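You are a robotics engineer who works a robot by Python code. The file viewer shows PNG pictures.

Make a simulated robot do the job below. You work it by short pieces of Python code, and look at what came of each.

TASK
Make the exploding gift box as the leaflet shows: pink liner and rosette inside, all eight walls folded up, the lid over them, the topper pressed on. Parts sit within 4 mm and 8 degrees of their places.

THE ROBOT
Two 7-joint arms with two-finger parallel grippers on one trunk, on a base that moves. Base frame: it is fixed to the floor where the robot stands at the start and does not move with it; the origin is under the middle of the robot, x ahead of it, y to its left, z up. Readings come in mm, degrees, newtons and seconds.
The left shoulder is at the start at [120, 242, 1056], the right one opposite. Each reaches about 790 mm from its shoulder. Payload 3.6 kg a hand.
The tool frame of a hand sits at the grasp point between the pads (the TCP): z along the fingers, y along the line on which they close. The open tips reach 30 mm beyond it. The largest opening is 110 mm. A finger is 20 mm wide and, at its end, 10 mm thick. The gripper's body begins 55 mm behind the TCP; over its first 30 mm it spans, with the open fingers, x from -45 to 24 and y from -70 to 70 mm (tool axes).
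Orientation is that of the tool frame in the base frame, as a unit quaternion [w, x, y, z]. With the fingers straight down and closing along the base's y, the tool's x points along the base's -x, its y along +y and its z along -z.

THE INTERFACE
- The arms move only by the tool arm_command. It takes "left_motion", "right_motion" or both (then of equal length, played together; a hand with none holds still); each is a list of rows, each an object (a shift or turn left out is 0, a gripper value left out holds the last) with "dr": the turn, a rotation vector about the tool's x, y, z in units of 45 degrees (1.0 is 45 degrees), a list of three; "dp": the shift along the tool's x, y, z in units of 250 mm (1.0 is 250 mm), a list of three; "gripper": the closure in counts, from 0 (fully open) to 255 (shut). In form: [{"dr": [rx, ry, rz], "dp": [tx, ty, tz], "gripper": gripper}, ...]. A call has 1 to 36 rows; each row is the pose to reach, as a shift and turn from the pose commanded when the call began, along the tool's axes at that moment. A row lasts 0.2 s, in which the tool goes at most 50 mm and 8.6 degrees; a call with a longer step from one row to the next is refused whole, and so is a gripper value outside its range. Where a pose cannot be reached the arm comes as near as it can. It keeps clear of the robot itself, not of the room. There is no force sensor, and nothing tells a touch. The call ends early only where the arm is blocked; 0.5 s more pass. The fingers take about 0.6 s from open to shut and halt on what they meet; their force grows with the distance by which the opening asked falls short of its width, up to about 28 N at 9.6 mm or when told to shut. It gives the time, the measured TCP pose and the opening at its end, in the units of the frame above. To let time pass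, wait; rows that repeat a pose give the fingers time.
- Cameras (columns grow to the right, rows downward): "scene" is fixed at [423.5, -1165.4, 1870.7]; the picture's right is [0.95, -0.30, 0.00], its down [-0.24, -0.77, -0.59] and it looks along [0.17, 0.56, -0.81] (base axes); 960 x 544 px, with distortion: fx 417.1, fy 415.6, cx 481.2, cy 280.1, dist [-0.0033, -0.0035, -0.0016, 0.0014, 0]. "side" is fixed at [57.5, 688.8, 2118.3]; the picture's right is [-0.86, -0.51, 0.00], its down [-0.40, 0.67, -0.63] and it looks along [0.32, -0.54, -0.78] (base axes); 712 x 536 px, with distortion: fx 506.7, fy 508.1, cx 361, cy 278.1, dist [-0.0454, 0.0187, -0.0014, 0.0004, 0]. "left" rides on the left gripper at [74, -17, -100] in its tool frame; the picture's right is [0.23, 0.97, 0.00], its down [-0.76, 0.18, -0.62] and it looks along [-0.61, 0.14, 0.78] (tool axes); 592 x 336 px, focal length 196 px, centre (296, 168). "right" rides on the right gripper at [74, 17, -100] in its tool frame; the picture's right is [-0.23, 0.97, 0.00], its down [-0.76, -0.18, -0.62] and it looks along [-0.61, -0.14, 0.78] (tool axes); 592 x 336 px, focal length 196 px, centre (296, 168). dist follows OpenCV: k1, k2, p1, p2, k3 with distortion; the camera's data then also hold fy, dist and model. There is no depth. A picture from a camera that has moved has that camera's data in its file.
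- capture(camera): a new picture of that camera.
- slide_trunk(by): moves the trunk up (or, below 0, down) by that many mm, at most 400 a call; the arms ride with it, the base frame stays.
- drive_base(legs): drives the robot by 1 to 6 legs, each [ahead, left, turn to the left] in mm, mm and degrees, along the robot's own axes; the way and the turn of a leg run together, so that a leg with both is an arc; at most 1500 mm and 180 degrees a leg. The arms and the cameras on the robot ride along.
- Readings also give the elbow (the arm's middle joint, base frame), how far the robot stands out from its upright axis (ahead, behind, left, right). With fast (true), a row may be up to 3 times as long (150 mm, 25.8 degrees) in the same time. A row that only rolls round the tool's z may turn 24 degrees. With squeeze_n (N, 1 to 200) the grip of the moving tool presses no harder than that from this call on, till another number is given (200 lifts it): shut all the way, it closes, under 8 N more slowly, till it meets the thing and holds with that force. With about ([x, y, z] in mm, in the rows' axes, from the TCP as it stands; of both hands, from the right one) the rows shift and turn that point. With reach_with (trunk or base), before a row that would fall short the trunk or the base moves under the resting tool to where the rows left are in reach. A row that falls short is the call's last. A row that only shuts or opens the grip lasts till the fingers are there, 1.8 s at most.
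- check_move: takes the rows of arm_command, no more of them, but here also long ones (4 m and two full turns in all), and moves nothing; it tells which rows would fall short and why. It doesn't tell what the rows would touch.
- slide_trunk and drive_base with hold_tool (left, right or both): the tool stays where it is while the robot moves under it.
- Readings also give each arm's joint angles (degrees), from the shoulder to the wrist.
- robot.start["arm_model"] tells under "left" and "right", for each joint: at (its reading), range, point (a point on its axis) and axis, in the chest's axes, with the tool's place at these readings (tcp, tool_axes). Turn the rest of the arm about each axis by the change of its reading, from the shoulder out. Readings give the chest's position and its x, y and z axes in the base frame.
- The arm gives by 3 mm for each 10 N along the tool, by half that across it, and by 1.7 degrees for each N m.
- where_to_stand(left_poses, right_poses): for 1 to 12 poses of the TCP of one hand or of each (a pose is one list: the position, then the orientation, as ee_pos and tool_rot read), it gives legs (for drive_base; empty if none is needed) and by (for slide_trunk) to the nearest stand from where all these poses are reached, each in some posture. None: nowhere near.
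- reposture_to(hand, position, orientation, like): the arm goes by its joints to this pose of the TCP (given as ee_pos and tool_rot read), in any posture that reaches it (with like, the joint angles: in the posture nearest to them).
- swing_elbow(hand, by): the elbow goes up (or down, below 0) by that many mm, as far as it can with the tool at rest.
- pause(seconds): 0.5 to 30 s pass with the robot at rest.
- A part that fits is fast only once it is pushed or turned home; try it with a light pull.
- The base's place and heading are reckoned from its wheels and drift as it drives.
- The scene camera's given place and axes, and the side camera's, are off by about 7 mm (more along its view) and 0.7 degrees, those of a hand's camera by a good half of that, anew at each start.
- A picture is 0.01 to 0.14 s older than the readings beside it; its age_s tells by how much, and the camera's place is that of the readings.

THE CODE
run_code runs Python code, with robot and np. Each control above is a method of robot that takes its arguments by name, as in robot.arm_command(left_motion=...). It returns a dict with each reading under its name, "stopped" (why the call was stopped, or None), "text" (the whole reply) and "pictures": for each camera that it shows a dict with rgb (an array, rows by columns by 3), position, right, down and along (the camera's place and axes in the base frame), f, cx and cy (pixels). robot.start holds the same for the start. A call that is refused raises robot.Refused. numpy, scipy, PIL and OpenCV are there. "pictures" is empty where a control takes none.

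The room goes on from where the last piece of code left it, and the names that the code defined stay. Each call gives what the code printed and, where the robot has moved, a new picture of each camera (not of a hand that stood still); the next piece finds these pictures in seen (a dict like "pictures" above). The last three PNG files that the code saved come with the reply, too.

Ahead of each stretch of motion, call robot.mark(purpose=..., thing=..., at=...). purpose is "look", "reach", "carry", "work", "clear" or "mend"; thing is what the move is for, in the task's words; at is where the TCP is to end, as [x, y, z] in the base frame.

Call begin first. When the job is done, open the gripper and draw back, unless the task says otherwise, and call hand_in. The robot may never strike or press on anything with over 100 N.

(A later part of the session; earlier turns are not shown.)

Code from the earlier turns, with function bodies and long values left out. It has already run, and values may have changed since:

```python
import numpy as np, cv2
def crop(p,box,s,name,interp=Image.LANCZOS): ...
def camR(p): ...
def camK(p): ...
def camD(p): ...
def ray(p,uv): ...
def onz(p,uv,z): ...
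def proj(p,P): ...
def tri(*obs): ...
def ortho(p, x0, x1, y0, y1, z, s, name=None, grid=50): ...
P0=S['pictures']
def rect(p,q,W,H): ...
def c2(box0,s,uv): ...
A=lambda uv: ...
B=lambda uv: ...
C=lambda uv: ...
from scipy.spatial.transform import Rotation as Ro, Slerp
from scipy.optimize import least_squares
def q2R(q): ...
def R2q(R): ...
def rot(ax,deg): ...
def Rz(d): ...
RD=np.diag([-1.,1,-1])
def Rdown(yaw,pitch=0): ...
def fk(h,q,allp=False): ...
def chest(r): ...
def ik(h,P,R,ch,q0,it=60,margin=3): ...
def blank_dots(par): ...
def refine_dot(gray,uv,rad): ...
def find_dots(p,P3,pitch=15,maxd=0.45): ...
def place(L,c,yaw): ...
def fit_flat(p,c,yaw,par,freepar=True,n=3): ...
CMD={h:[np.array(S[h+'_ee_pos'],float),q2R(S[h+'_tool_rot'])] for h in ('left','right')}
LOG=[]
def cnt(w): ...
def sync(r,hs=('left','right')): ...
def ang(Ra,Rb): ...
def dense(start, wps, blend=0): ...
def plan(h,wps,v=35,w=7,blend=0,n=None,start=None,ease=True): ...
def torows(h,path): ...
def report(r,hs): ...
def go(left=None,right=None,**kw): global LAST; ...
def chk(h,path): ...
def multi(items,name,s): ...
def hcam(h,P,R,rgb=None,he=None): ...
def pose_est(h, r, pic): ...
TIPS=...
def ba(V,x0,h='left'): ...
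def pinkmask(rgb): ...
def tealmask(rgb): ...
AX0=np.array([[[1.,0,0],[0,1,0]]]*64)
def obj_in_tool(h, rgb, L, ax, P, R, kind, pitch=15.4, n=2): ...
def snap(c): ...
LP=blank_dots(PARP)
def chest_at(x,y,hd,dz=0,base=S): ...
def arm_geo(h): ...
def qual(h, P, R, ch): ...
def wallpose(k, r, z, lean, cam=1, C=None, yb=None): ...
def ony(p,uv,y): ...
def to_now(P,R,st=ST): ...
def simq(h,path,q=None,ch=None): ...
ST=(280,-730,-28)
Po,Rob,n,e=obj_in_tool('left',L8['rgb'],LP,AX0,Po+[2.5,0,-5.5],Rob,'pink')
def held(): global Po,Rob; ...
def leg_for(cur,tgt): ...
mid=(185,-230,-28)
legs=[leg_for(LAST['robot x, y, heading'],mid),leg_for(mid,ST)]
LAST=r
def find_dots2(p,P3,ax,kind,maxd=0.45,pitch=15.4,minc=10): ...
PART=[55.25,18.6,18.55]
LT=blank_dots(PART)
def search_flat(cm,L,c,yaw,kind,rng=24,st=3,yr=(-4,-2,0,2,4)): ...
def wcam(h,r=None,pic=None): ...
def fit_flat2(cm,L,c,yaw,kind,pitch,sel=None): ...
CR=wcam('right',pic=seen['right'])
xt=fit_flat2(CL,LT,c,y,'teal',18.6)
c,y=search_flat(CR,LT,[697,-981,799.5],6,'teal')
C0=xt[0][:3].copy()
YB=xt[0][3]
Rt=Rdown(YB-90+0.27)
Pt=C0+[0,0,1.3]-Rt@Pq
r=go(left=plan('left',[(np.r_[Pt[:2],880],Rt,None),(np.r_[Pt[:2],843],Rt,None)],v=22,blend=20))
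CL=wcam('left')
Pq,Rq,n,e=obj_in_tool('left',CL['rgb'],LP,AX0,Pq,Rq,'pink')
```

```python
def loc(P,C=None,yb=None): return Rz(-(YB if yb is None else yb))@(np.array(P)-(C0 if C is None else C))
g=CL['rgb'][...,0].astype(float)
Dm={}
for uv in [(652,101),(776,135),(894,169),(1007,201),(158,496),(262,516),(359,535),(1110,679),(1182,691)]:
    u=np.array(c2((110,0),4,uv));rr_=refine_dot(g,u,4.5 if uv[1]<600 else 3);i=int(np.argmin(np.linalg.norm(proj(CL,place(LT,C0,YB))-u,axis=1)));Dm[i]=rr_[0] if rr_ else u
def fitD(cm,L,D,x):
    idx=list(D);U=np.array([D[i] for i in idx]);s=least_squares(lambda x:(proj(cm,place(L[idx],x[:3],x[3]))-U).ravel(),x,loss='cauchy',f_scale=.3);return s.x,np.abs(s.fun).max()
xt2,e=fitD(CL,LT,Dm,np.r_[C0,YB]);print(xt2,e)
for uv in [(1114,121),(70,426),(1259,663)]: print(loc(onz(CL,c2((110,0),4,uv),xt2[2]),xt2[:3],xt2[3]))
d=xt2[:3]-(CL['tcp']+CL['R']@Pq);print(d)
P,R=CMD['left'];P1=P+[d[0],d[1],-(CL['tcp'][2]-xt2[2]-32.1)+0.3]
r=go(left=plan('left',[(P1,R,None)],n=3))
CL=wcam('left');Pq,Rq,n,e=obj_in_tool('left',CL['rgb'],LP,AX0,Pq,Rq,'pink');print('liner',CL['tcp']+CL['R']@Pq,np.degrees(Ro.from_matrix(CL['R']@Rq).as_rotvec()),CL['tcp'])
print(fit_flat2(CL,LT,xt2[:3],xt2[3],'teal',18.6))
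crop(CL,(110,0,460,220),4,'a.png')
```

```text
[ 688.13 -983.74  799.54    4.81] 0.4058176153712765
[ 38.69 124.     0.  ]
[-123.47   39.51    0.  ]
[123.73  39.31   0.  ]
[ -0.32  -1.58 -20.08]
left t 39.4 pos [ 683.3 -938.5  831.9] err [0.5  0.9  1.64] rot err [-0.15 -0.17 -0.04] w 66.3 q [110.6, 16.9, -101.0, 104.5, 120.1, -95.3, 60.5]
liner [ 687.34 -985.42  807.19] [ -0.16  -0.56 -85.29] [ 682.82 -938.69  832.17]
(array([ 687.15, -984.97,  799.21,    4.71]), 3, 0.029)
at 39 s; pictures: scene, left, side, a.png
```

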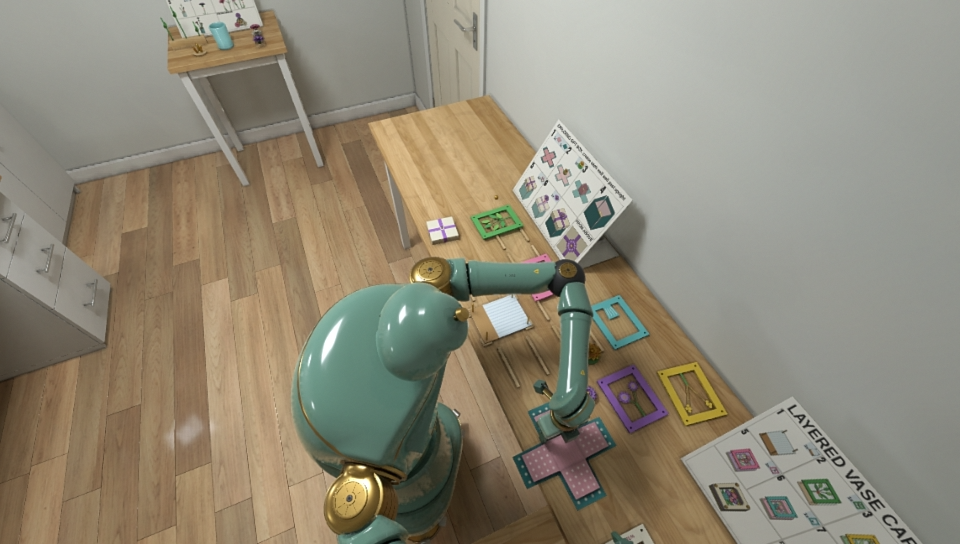

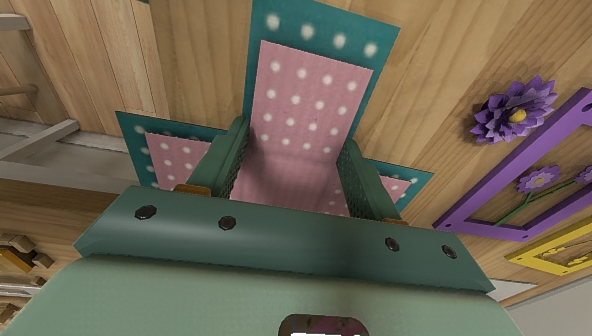

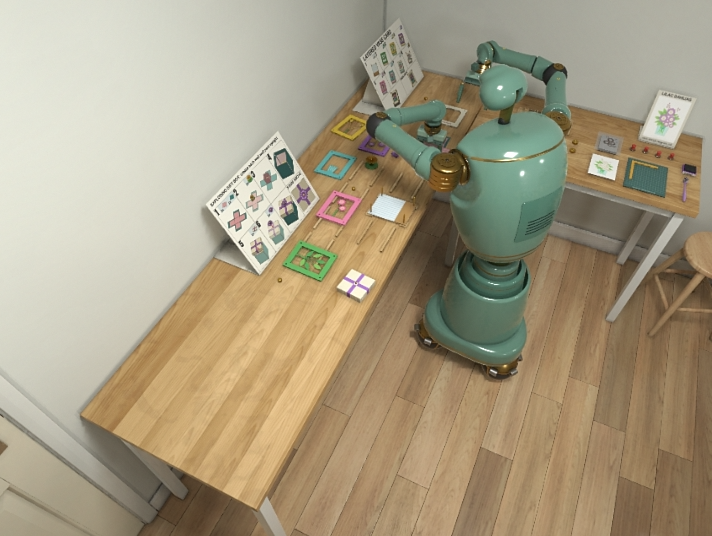

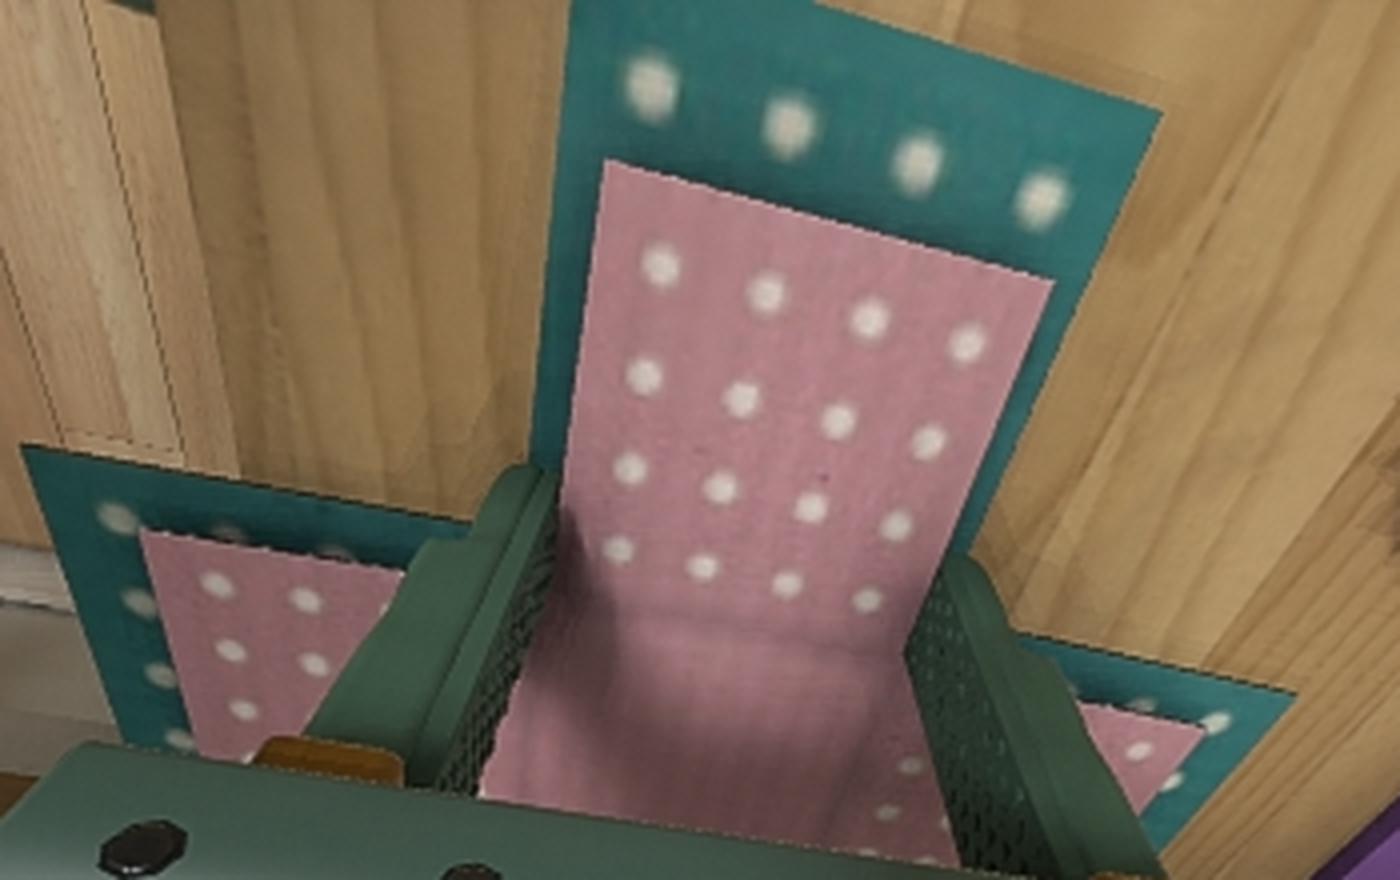

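```python
robot.mark(purpose='clear',thing='pink liner',at=[683,-938,832])
P,R=CMD['left'];P1=P+[0,0.3,-0.5]
r=go(left=[(P1,R,cnt(74)),(P1,R,cnt(74))])
CL=wcam('left');xp=fit_flat2(CL,LP,C0+[0,0,1.3],YB,'pink',15.4);print(xp)
xt3=fit_flat2(CL,LT,xt2[:3],xt2[3],'teal',18.6);print(xt3)
crop(CL,(110,0,460,220),4,'a.png')
ortho(snap('scene'),540,850,-1140,-820,801,3,'b.png')
```

```text
left t 40.2 pos [ 683.  -938.6  831.8] err [0.2  0.5  2.04] rot err [ 0.08 -0.08 -0.12] w 74.2 q [110.6, 16.9, -101.0, 104.5, 120.2, -95.2, 60.5]
(array([ 686.8 , -985.3 ,  801.21,    5.02]), 24, 0.067)
(array([ 684.83, -984.75,  799.67,    5.28]), 6, 0.056)
at 40 s; pictures: scene, left, side, a.png, b.png
```

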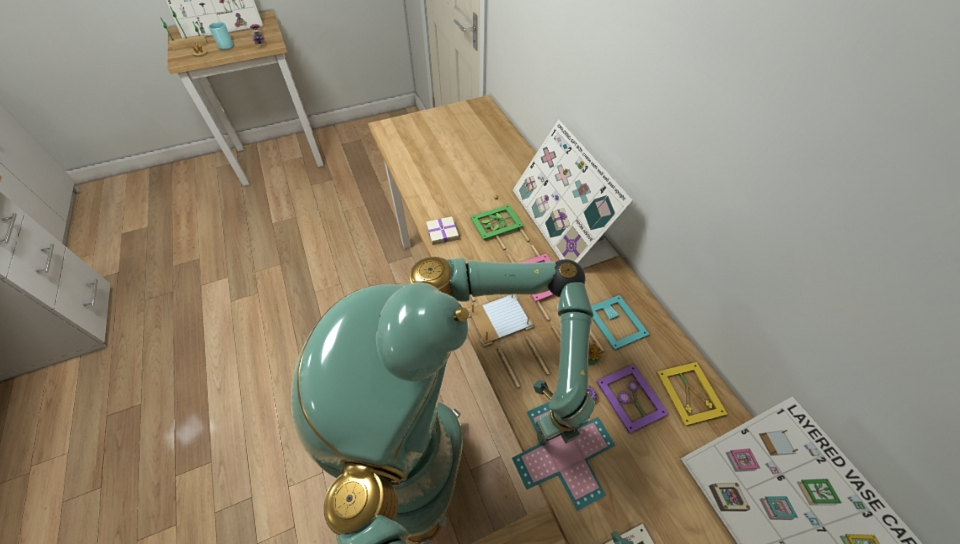

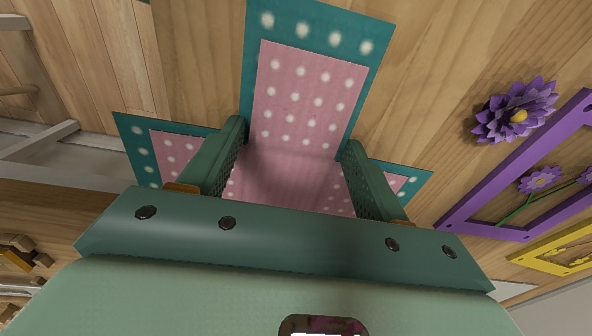

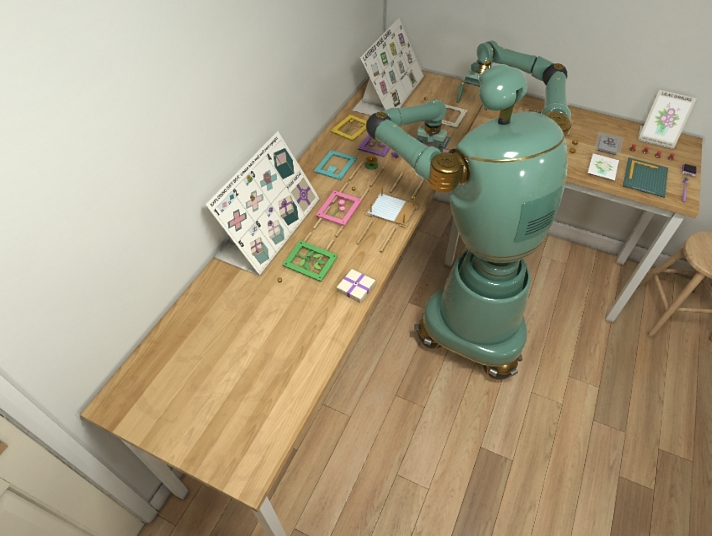

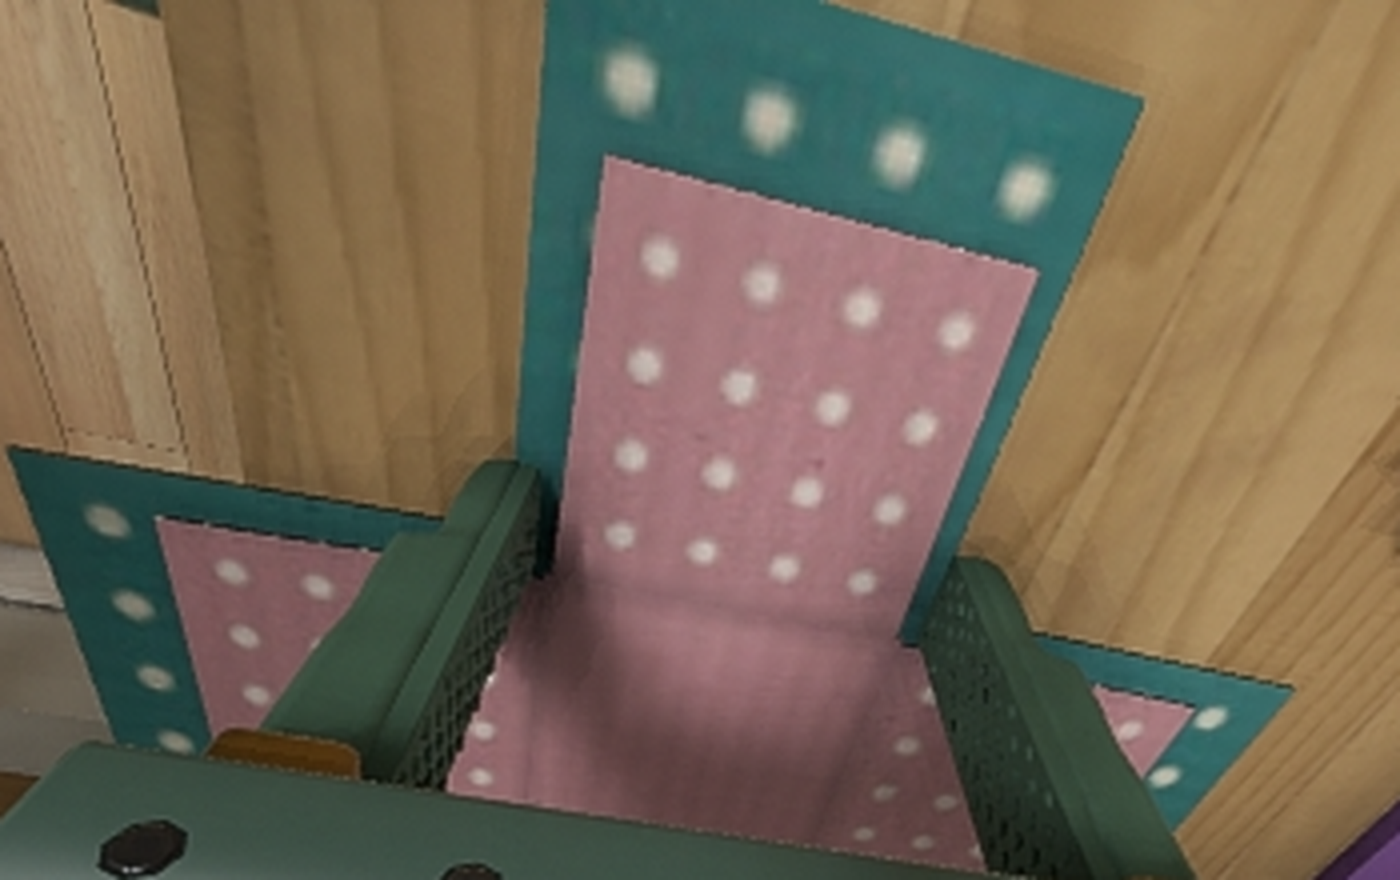

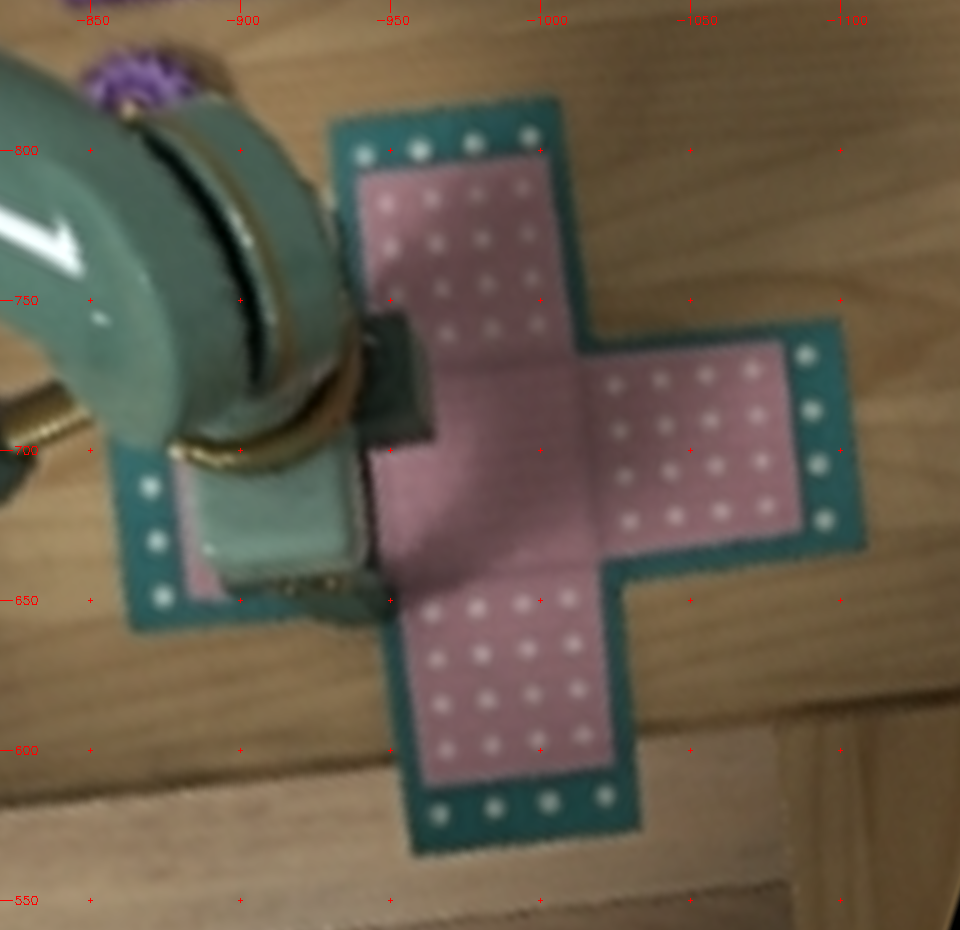

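```python
robot.mark(purpose='mend',thing='pink liner',at=[681,-938,832])
def teal_dots_partial(cm,x0,rad):
    # teal dots next to the liner: use the red channel minus the pink area
    return None
P,R=CMD['left'];P1=P+[0,0,0.9];P2=P1+[-2.1,0.5,0]
r=go(left=[(P1,R,cnt(74)),(P1,R,cnt(62)),(P1,R,cnt(62)),((P1+P2)/2,R,cnt(62)),(P2,R,cnt(62))],squeeze_n=8)
CL=wcam('left');xp=fit_flat2(CL,LP,xp[0][:3],xp[0][3],'pink',15.4);print(xp,CL['tcp'])
xt3=fit_flat2(CL,LT,xt3[0][:3],xt3[0][3],'teal',18.6);print(xt3,xp[0]-xt3[0])
crop(CL,(110,0,460,220),4,'a.png')
```

```text
left t 42.3 pos [ 681.6 -938.1  830.7] err [0.9  0.5  0.04] rot err [ 0.16  0.01 -0.04] w 66.7 q [110.6, 16.6, -101.1, 104.7, 120.3, -95.2, 60.9]
(array([ 686.02, -985.35,  799.97,    4.79]), 24, 0.073) [ 681.45 -938.26  830.81]
(array([ 686.25, -984.32,  798.  ,    5.26]), 3, 0.033) [-0.23 -1.02  1.97 -0.47]
at 42 s; pictures: scene, left, side, a.png
```

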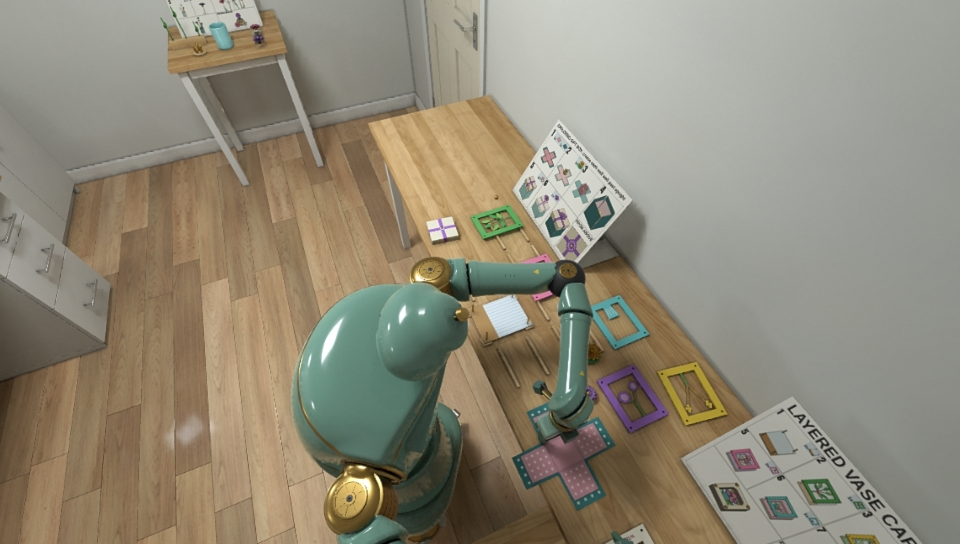

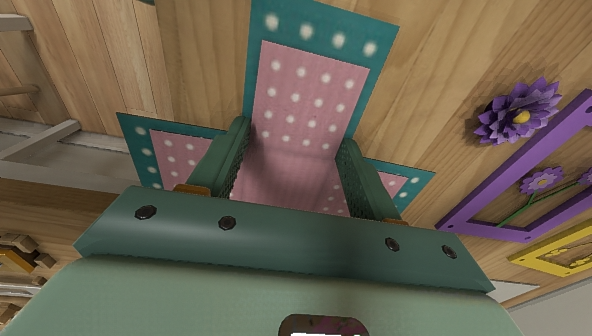

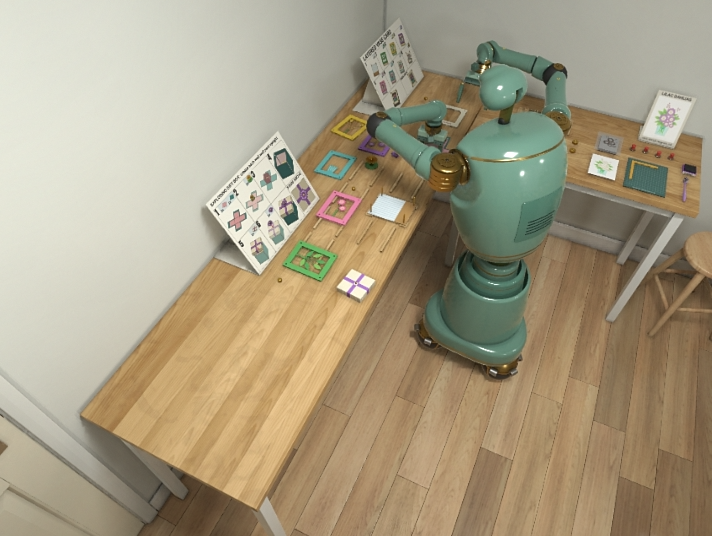

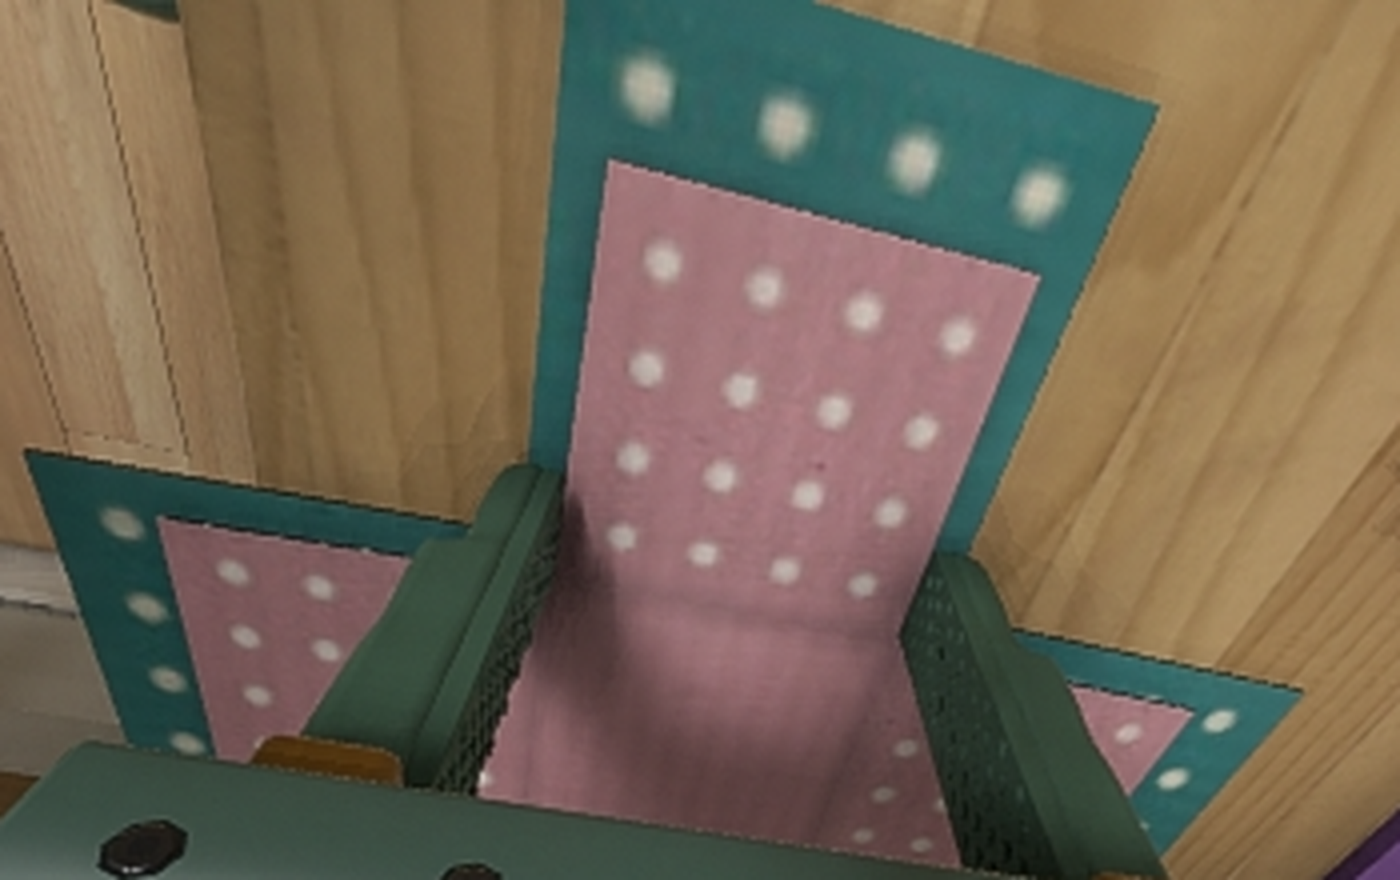

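```python
robot.mark(purpose='reach',thing='rosette',at=[862,-773,845])
P,R=CMD['left'];P1=P+[0,0.5,1.2]
ROS=np.array([861.8,-773.2,800])
p=[(P1,R,cnt(62)),(P1,R,cnt(72)),(P1,R,cnt(72))]
Rr=Rdown(-85.2)
p+=plan('left',[(P1+[0,0,60],R,cnt(76)),(ROS+Rz(-85)@[-25,0,115],Rr,cnt(80))],v=35,blend=40,start=p[-1])
r=go(left=p)
CL=wcam('left');CLr=CL;crop(CL,(200,40,420,220),6,'a.png')
sc3=snap('scene');ortho(sc3,540,850,-1140,-820,801,3,'b.png')
xs=fit_flat2(sc3,LP,[691,-981,801.3],6.2,'pink',15.4);print(xs)
```

```text
left t 45.6 pos [ 860.  -748.7  916.6] err [ 0.38 -0.4   1.6 ] rot err [ 0.01 -0.16 -0.02] w 79.9 q [118.8, 54.2, -97.2, 104.6, 133.6, -110.8, 30.4]
(array([ 692.65, -980.58,  797.07,    6.08]), 64, 0.041)
at 46 s; pictures: scene, left, side, a.png, b.png
```

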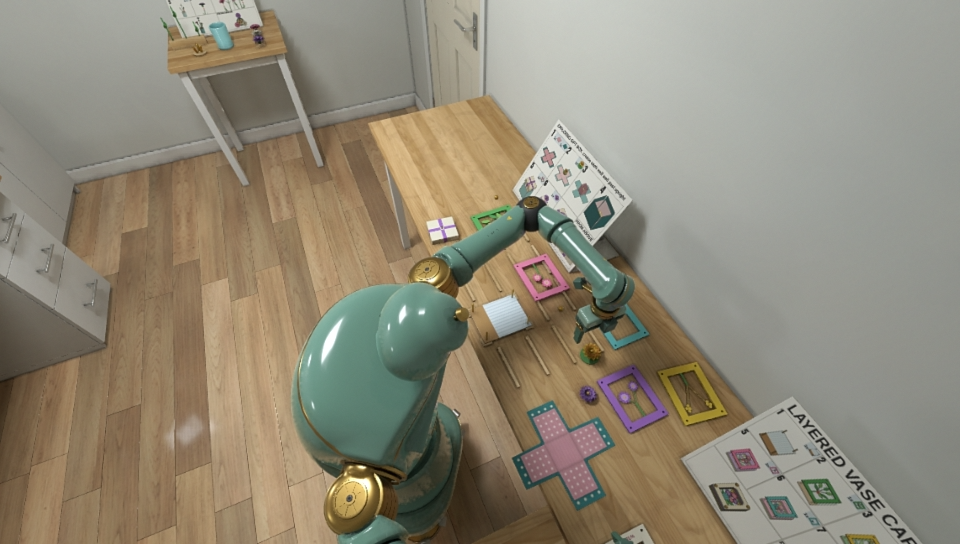

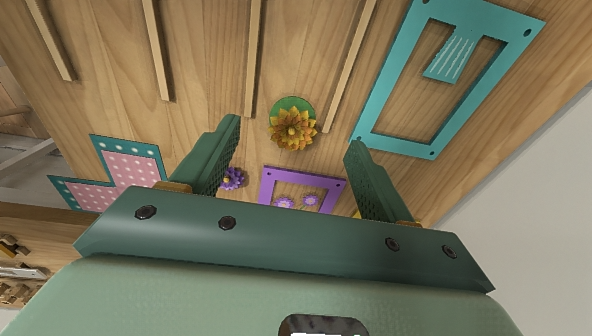

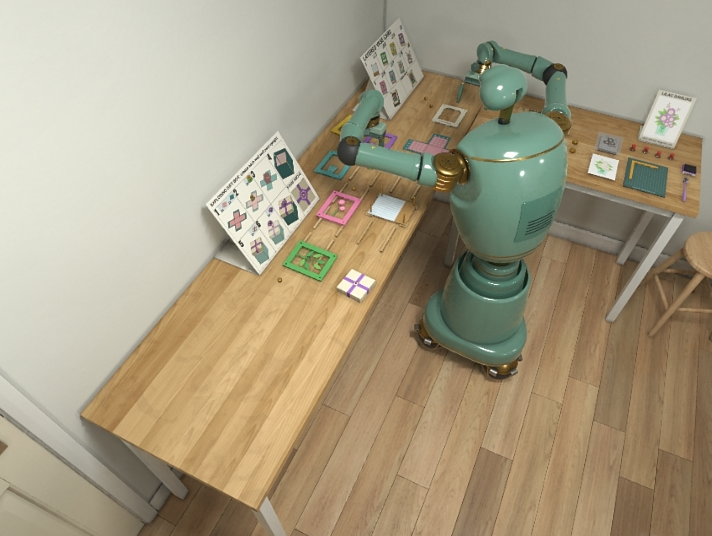

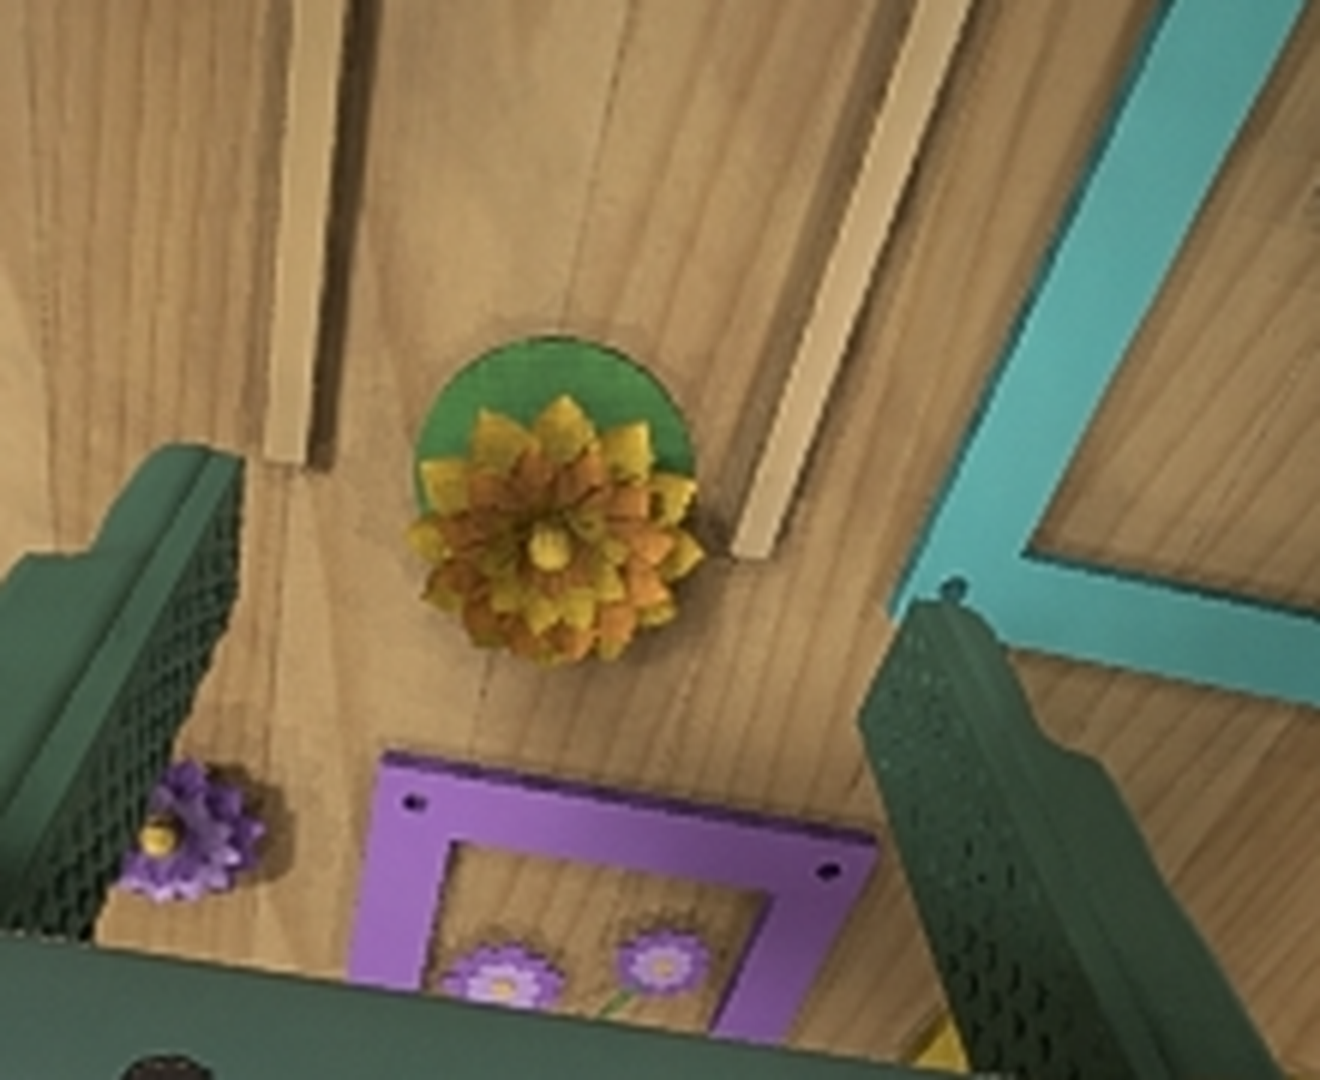

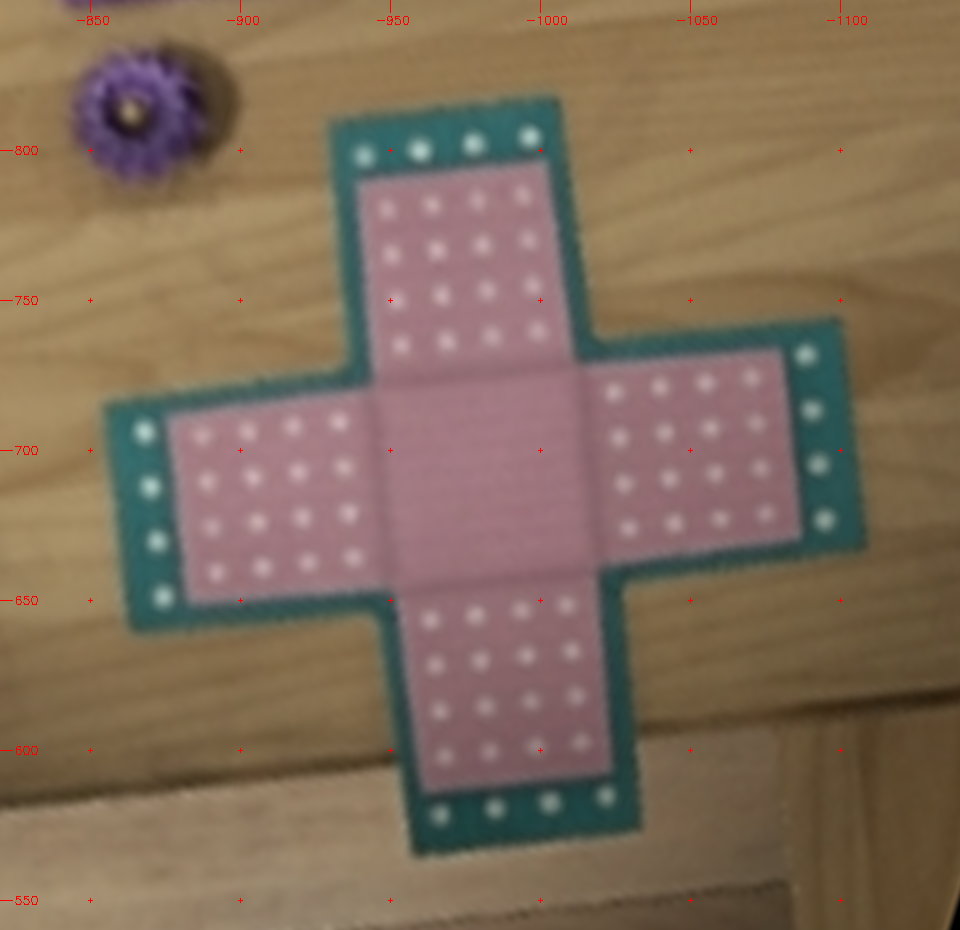

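```python
def fit_circle(pts):
    pts=np.array(pts)[:,:2];s=least_squares(lambda x:np.linalg.norm(pts-x[:2],axis=1)-x[2],np.r_[pts.mean(0),20],loss='soft_l1',f_scale=.3);return s.x,np.abs(s.fun).max()
def green_arc(cm,c,z,r0=25,angs=np.arange(0,360,5)):
    a=cm['rgb'].astype(np.float32);g=(a[...,1]-a[...,0]);pts=[]
    for t in np.radians(angs):
        rs=np.arange(r0-7,r0+7,0.1);P=np.c_[c[0]+rs*np.cos(t),c[1]+rs*np.sin(t),np.full_like(rs,z)];uv=proj(cm,P).astype(np.float32)
        v=cv2.remap(g,uv[:,:1],uv[:,1:],cv2.INTER_LINEAR)[:,0]
        if v[:20].min()>25 and v[-15:].max()<-10:
            th=(v[:20].mean()+v[-15:].mean())/2;i=np.argmax(v<th);pts.append(P[i])
    return np.array(pts)
pts=green_arc(CL,ROS,800.);print(len(pts));cf,e=fit_circle(pts);print(cf,e)
def height_on_axis(cm,uv,c):
    o,d=ray(cm,uv);t=((np.array(c[:2])-o[:2])@d[:2])/(d[:2]@d[:2]);return o+t*d
print('bead',height_on_axis(CL,c2((200,40),6,(546,548)),cf))
tips=[(483,408),(567,395),(647,420),(696,485),(706,555),(420,460),(408,533),(420,597),(672,618)]
for z in (815,820,825,830,835):print(z,fit_circle([onz(CL,c2((200,40),6,u),z) for u in tips]))
crop(P0['side'],(358,148,410,176),24,'a.png')
crop(P0['scene'],(570,335,615,410),14,'b.png')
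# topper from three left views
```

```text
24
[ 864.33 -772.02   26.53] 0.21839819052964415
bead [ 863.15 -772.36  828.9 ]
815 (array([ 866.27, -777.74,   28.2 ]), np.float64(1.1591897119580317))
820 (array([ 865.52, -775.24,   27.48]), np.float64(1.126537828686768))
825 (array([ 864.77, -772.74,   26.77]), np.float64(1.093916392648211))
830 (array([ 864.03, -770.24,   26.05]), np.float64(1.0613277790046496))
835 (array([ 863.28, -767.74,   25.33]), np.float64(1.0287746230051944))
at 46 s; pictures: a.png, b.png
```

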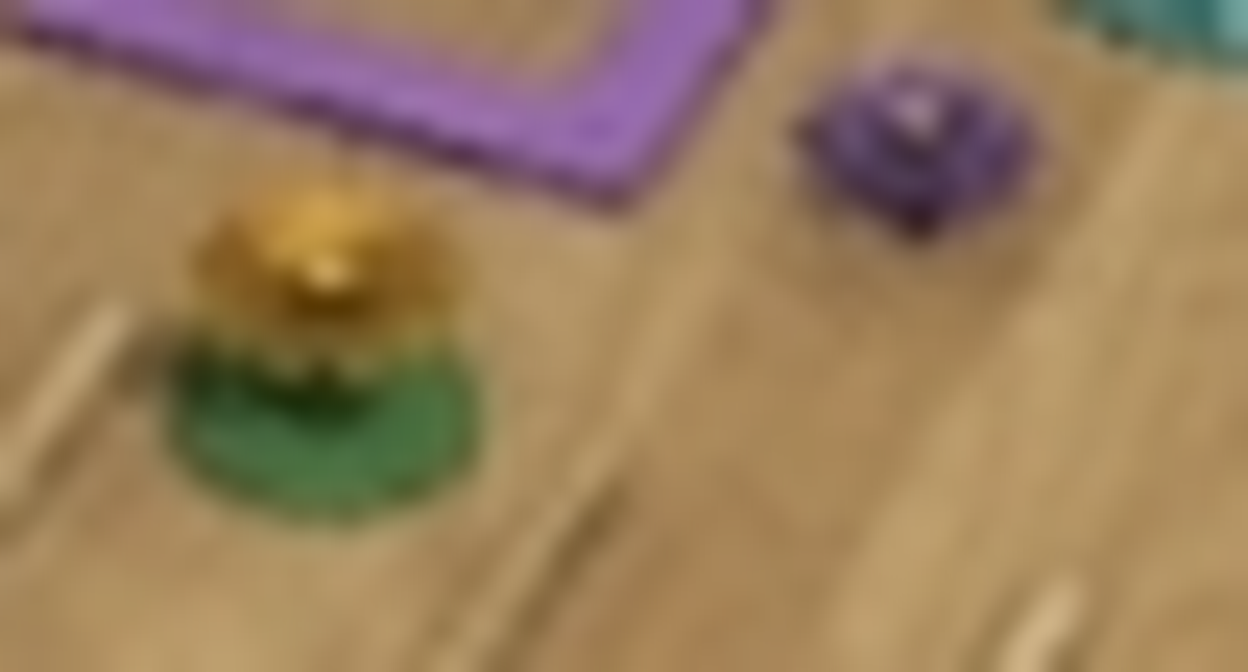

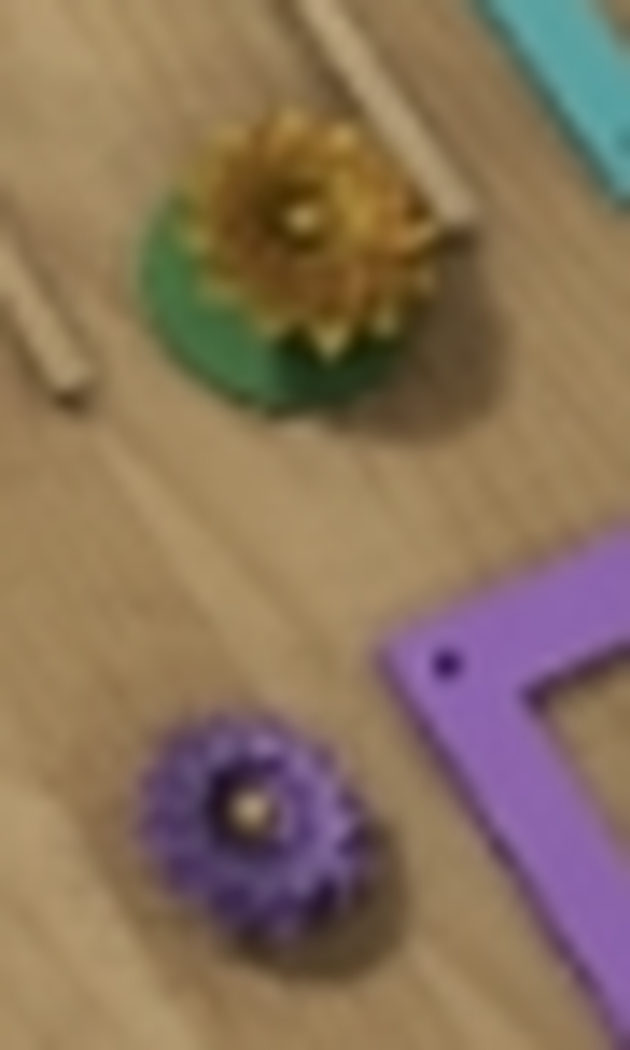

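```python
ROS=np.array([864.3,-772.0,800]);off=CMD['left'][0]-CL['tcp'];print(off)
G=ROS+[0,0,843-800]+off
p=plan('left',[(G+[0,3,35],Rr,cnt(70)),(G,Rr,cnt(68))],v=25,blend=20)
p+=[(G,Rr,cnt(68)),(G,Rr,cnt(20)),(G,Rr,cnt(20)),(G,Rr,cnt(20))]
r=go(left=p,squeeze_n=8)
CL=wcam('left');crop(CL,(200,40,420,220),6,'a.png');pts=green_arc(CL,ROS,800.);print(len(pts),fit_circle(pts),CL['tcp'])
```

```text
[-0.45  0.16 -1.38]
left t 48.9 pos [ 864.7 -773.   842.9] err [ 0.85 -1.16  1.28] rot err [-0.01  0.16 -0.02] w 51.9 q [108.5, 49.8, -97.0, 100.9, 122.2, -102.0, 27.3]
20 (array([ 863.76, -772.83,   26.59]), np.float64(0.19393419301606585)) [ 863.98 -773.82  842.66]
at 49 s; pictures: scene, left, side, a.png
```

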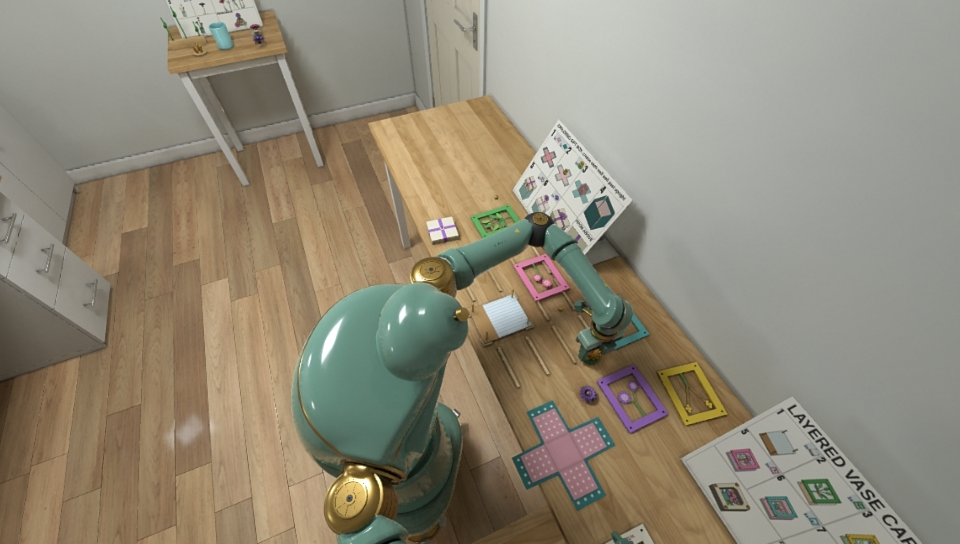

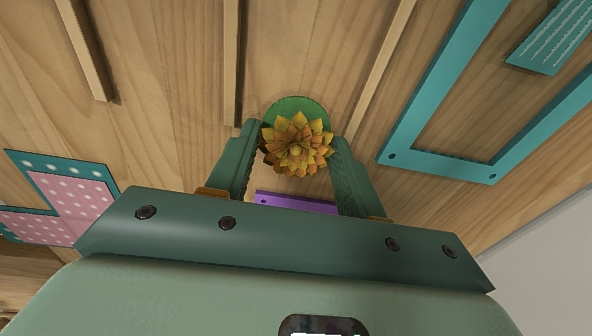

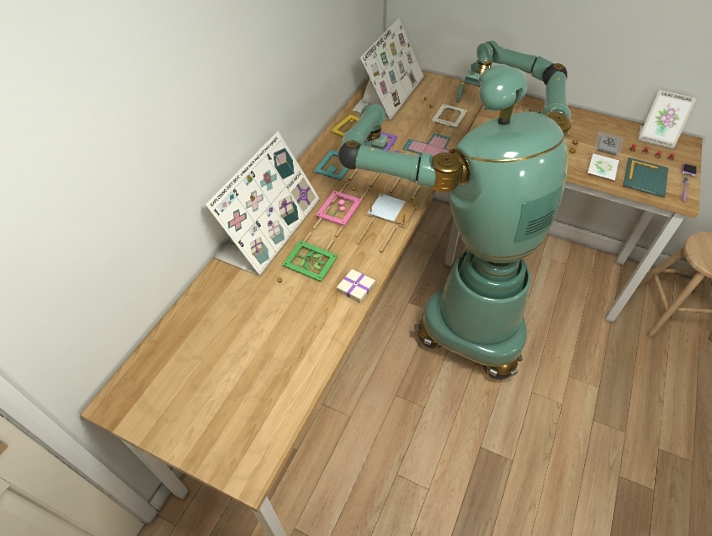

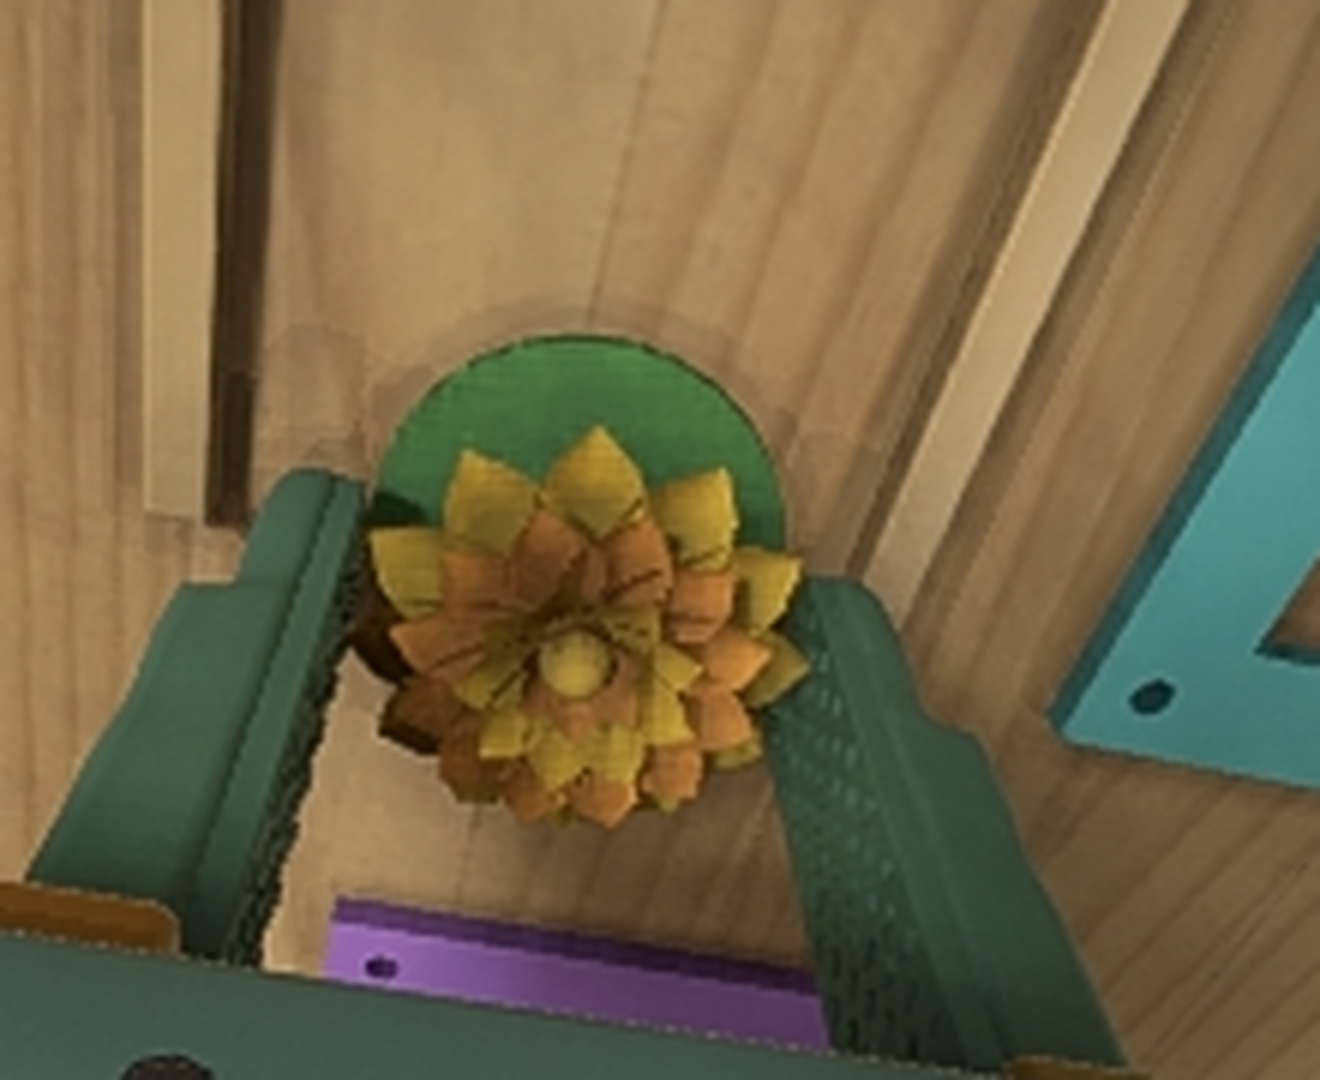

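```python
robot.mark(purpose='carry',thing='rosette',at=[686,-986,846])
RT=CL['R'].T@(np.array([863.76,-772.83,800])-CL['tcp']);print(RT)
C0=np.array([686.2,-984.8,799.5]);YB=4.9
P,R=CMD['left'];T=np.r_[C0[:2]-(R@RT)[:2],860]
r=go(left=plan('left',[(P+[0,0,52],R,None),(T+[0,0,35],R,None),(T,R,None)],v=32,blend=30),squeeze_n=12)
CL=wcam('left');crop(CL,(110,0,460,220),4,'a.png')
xp=fit_flat2(CL,LP,C0+[0,0,1.5],YB,'pink',15.4);print(xp)
cw=CL['tcp']+CL['R']@RT;pts=green_arc(CL,cw,cw[2]);print(cw,len(pts),fit_circle(pts) if len(pts)>5 else None)
```

```text
[ 0.98 -0.06 42.66]
left t 51.7 pos [ 686.3 -985.3  860.2] err [-0.04  0.47  0.2 ] rot err [ 0.08 -0.08 -0.02] w 51.8 q [113.7, 9.1, -99.7, 93.0, 126.5, -97.5, 57.0]
(array([ 685.45, -985.25,  800.97,    4.75]), 45, 0.066)
[ 686.08 -984.91  817.82] 20 (array([ 685.94, -984.52,   26.4 ]), np.float64(0.23269371449051945))
at 52 s; pictures: scene, left, side, a.png
```

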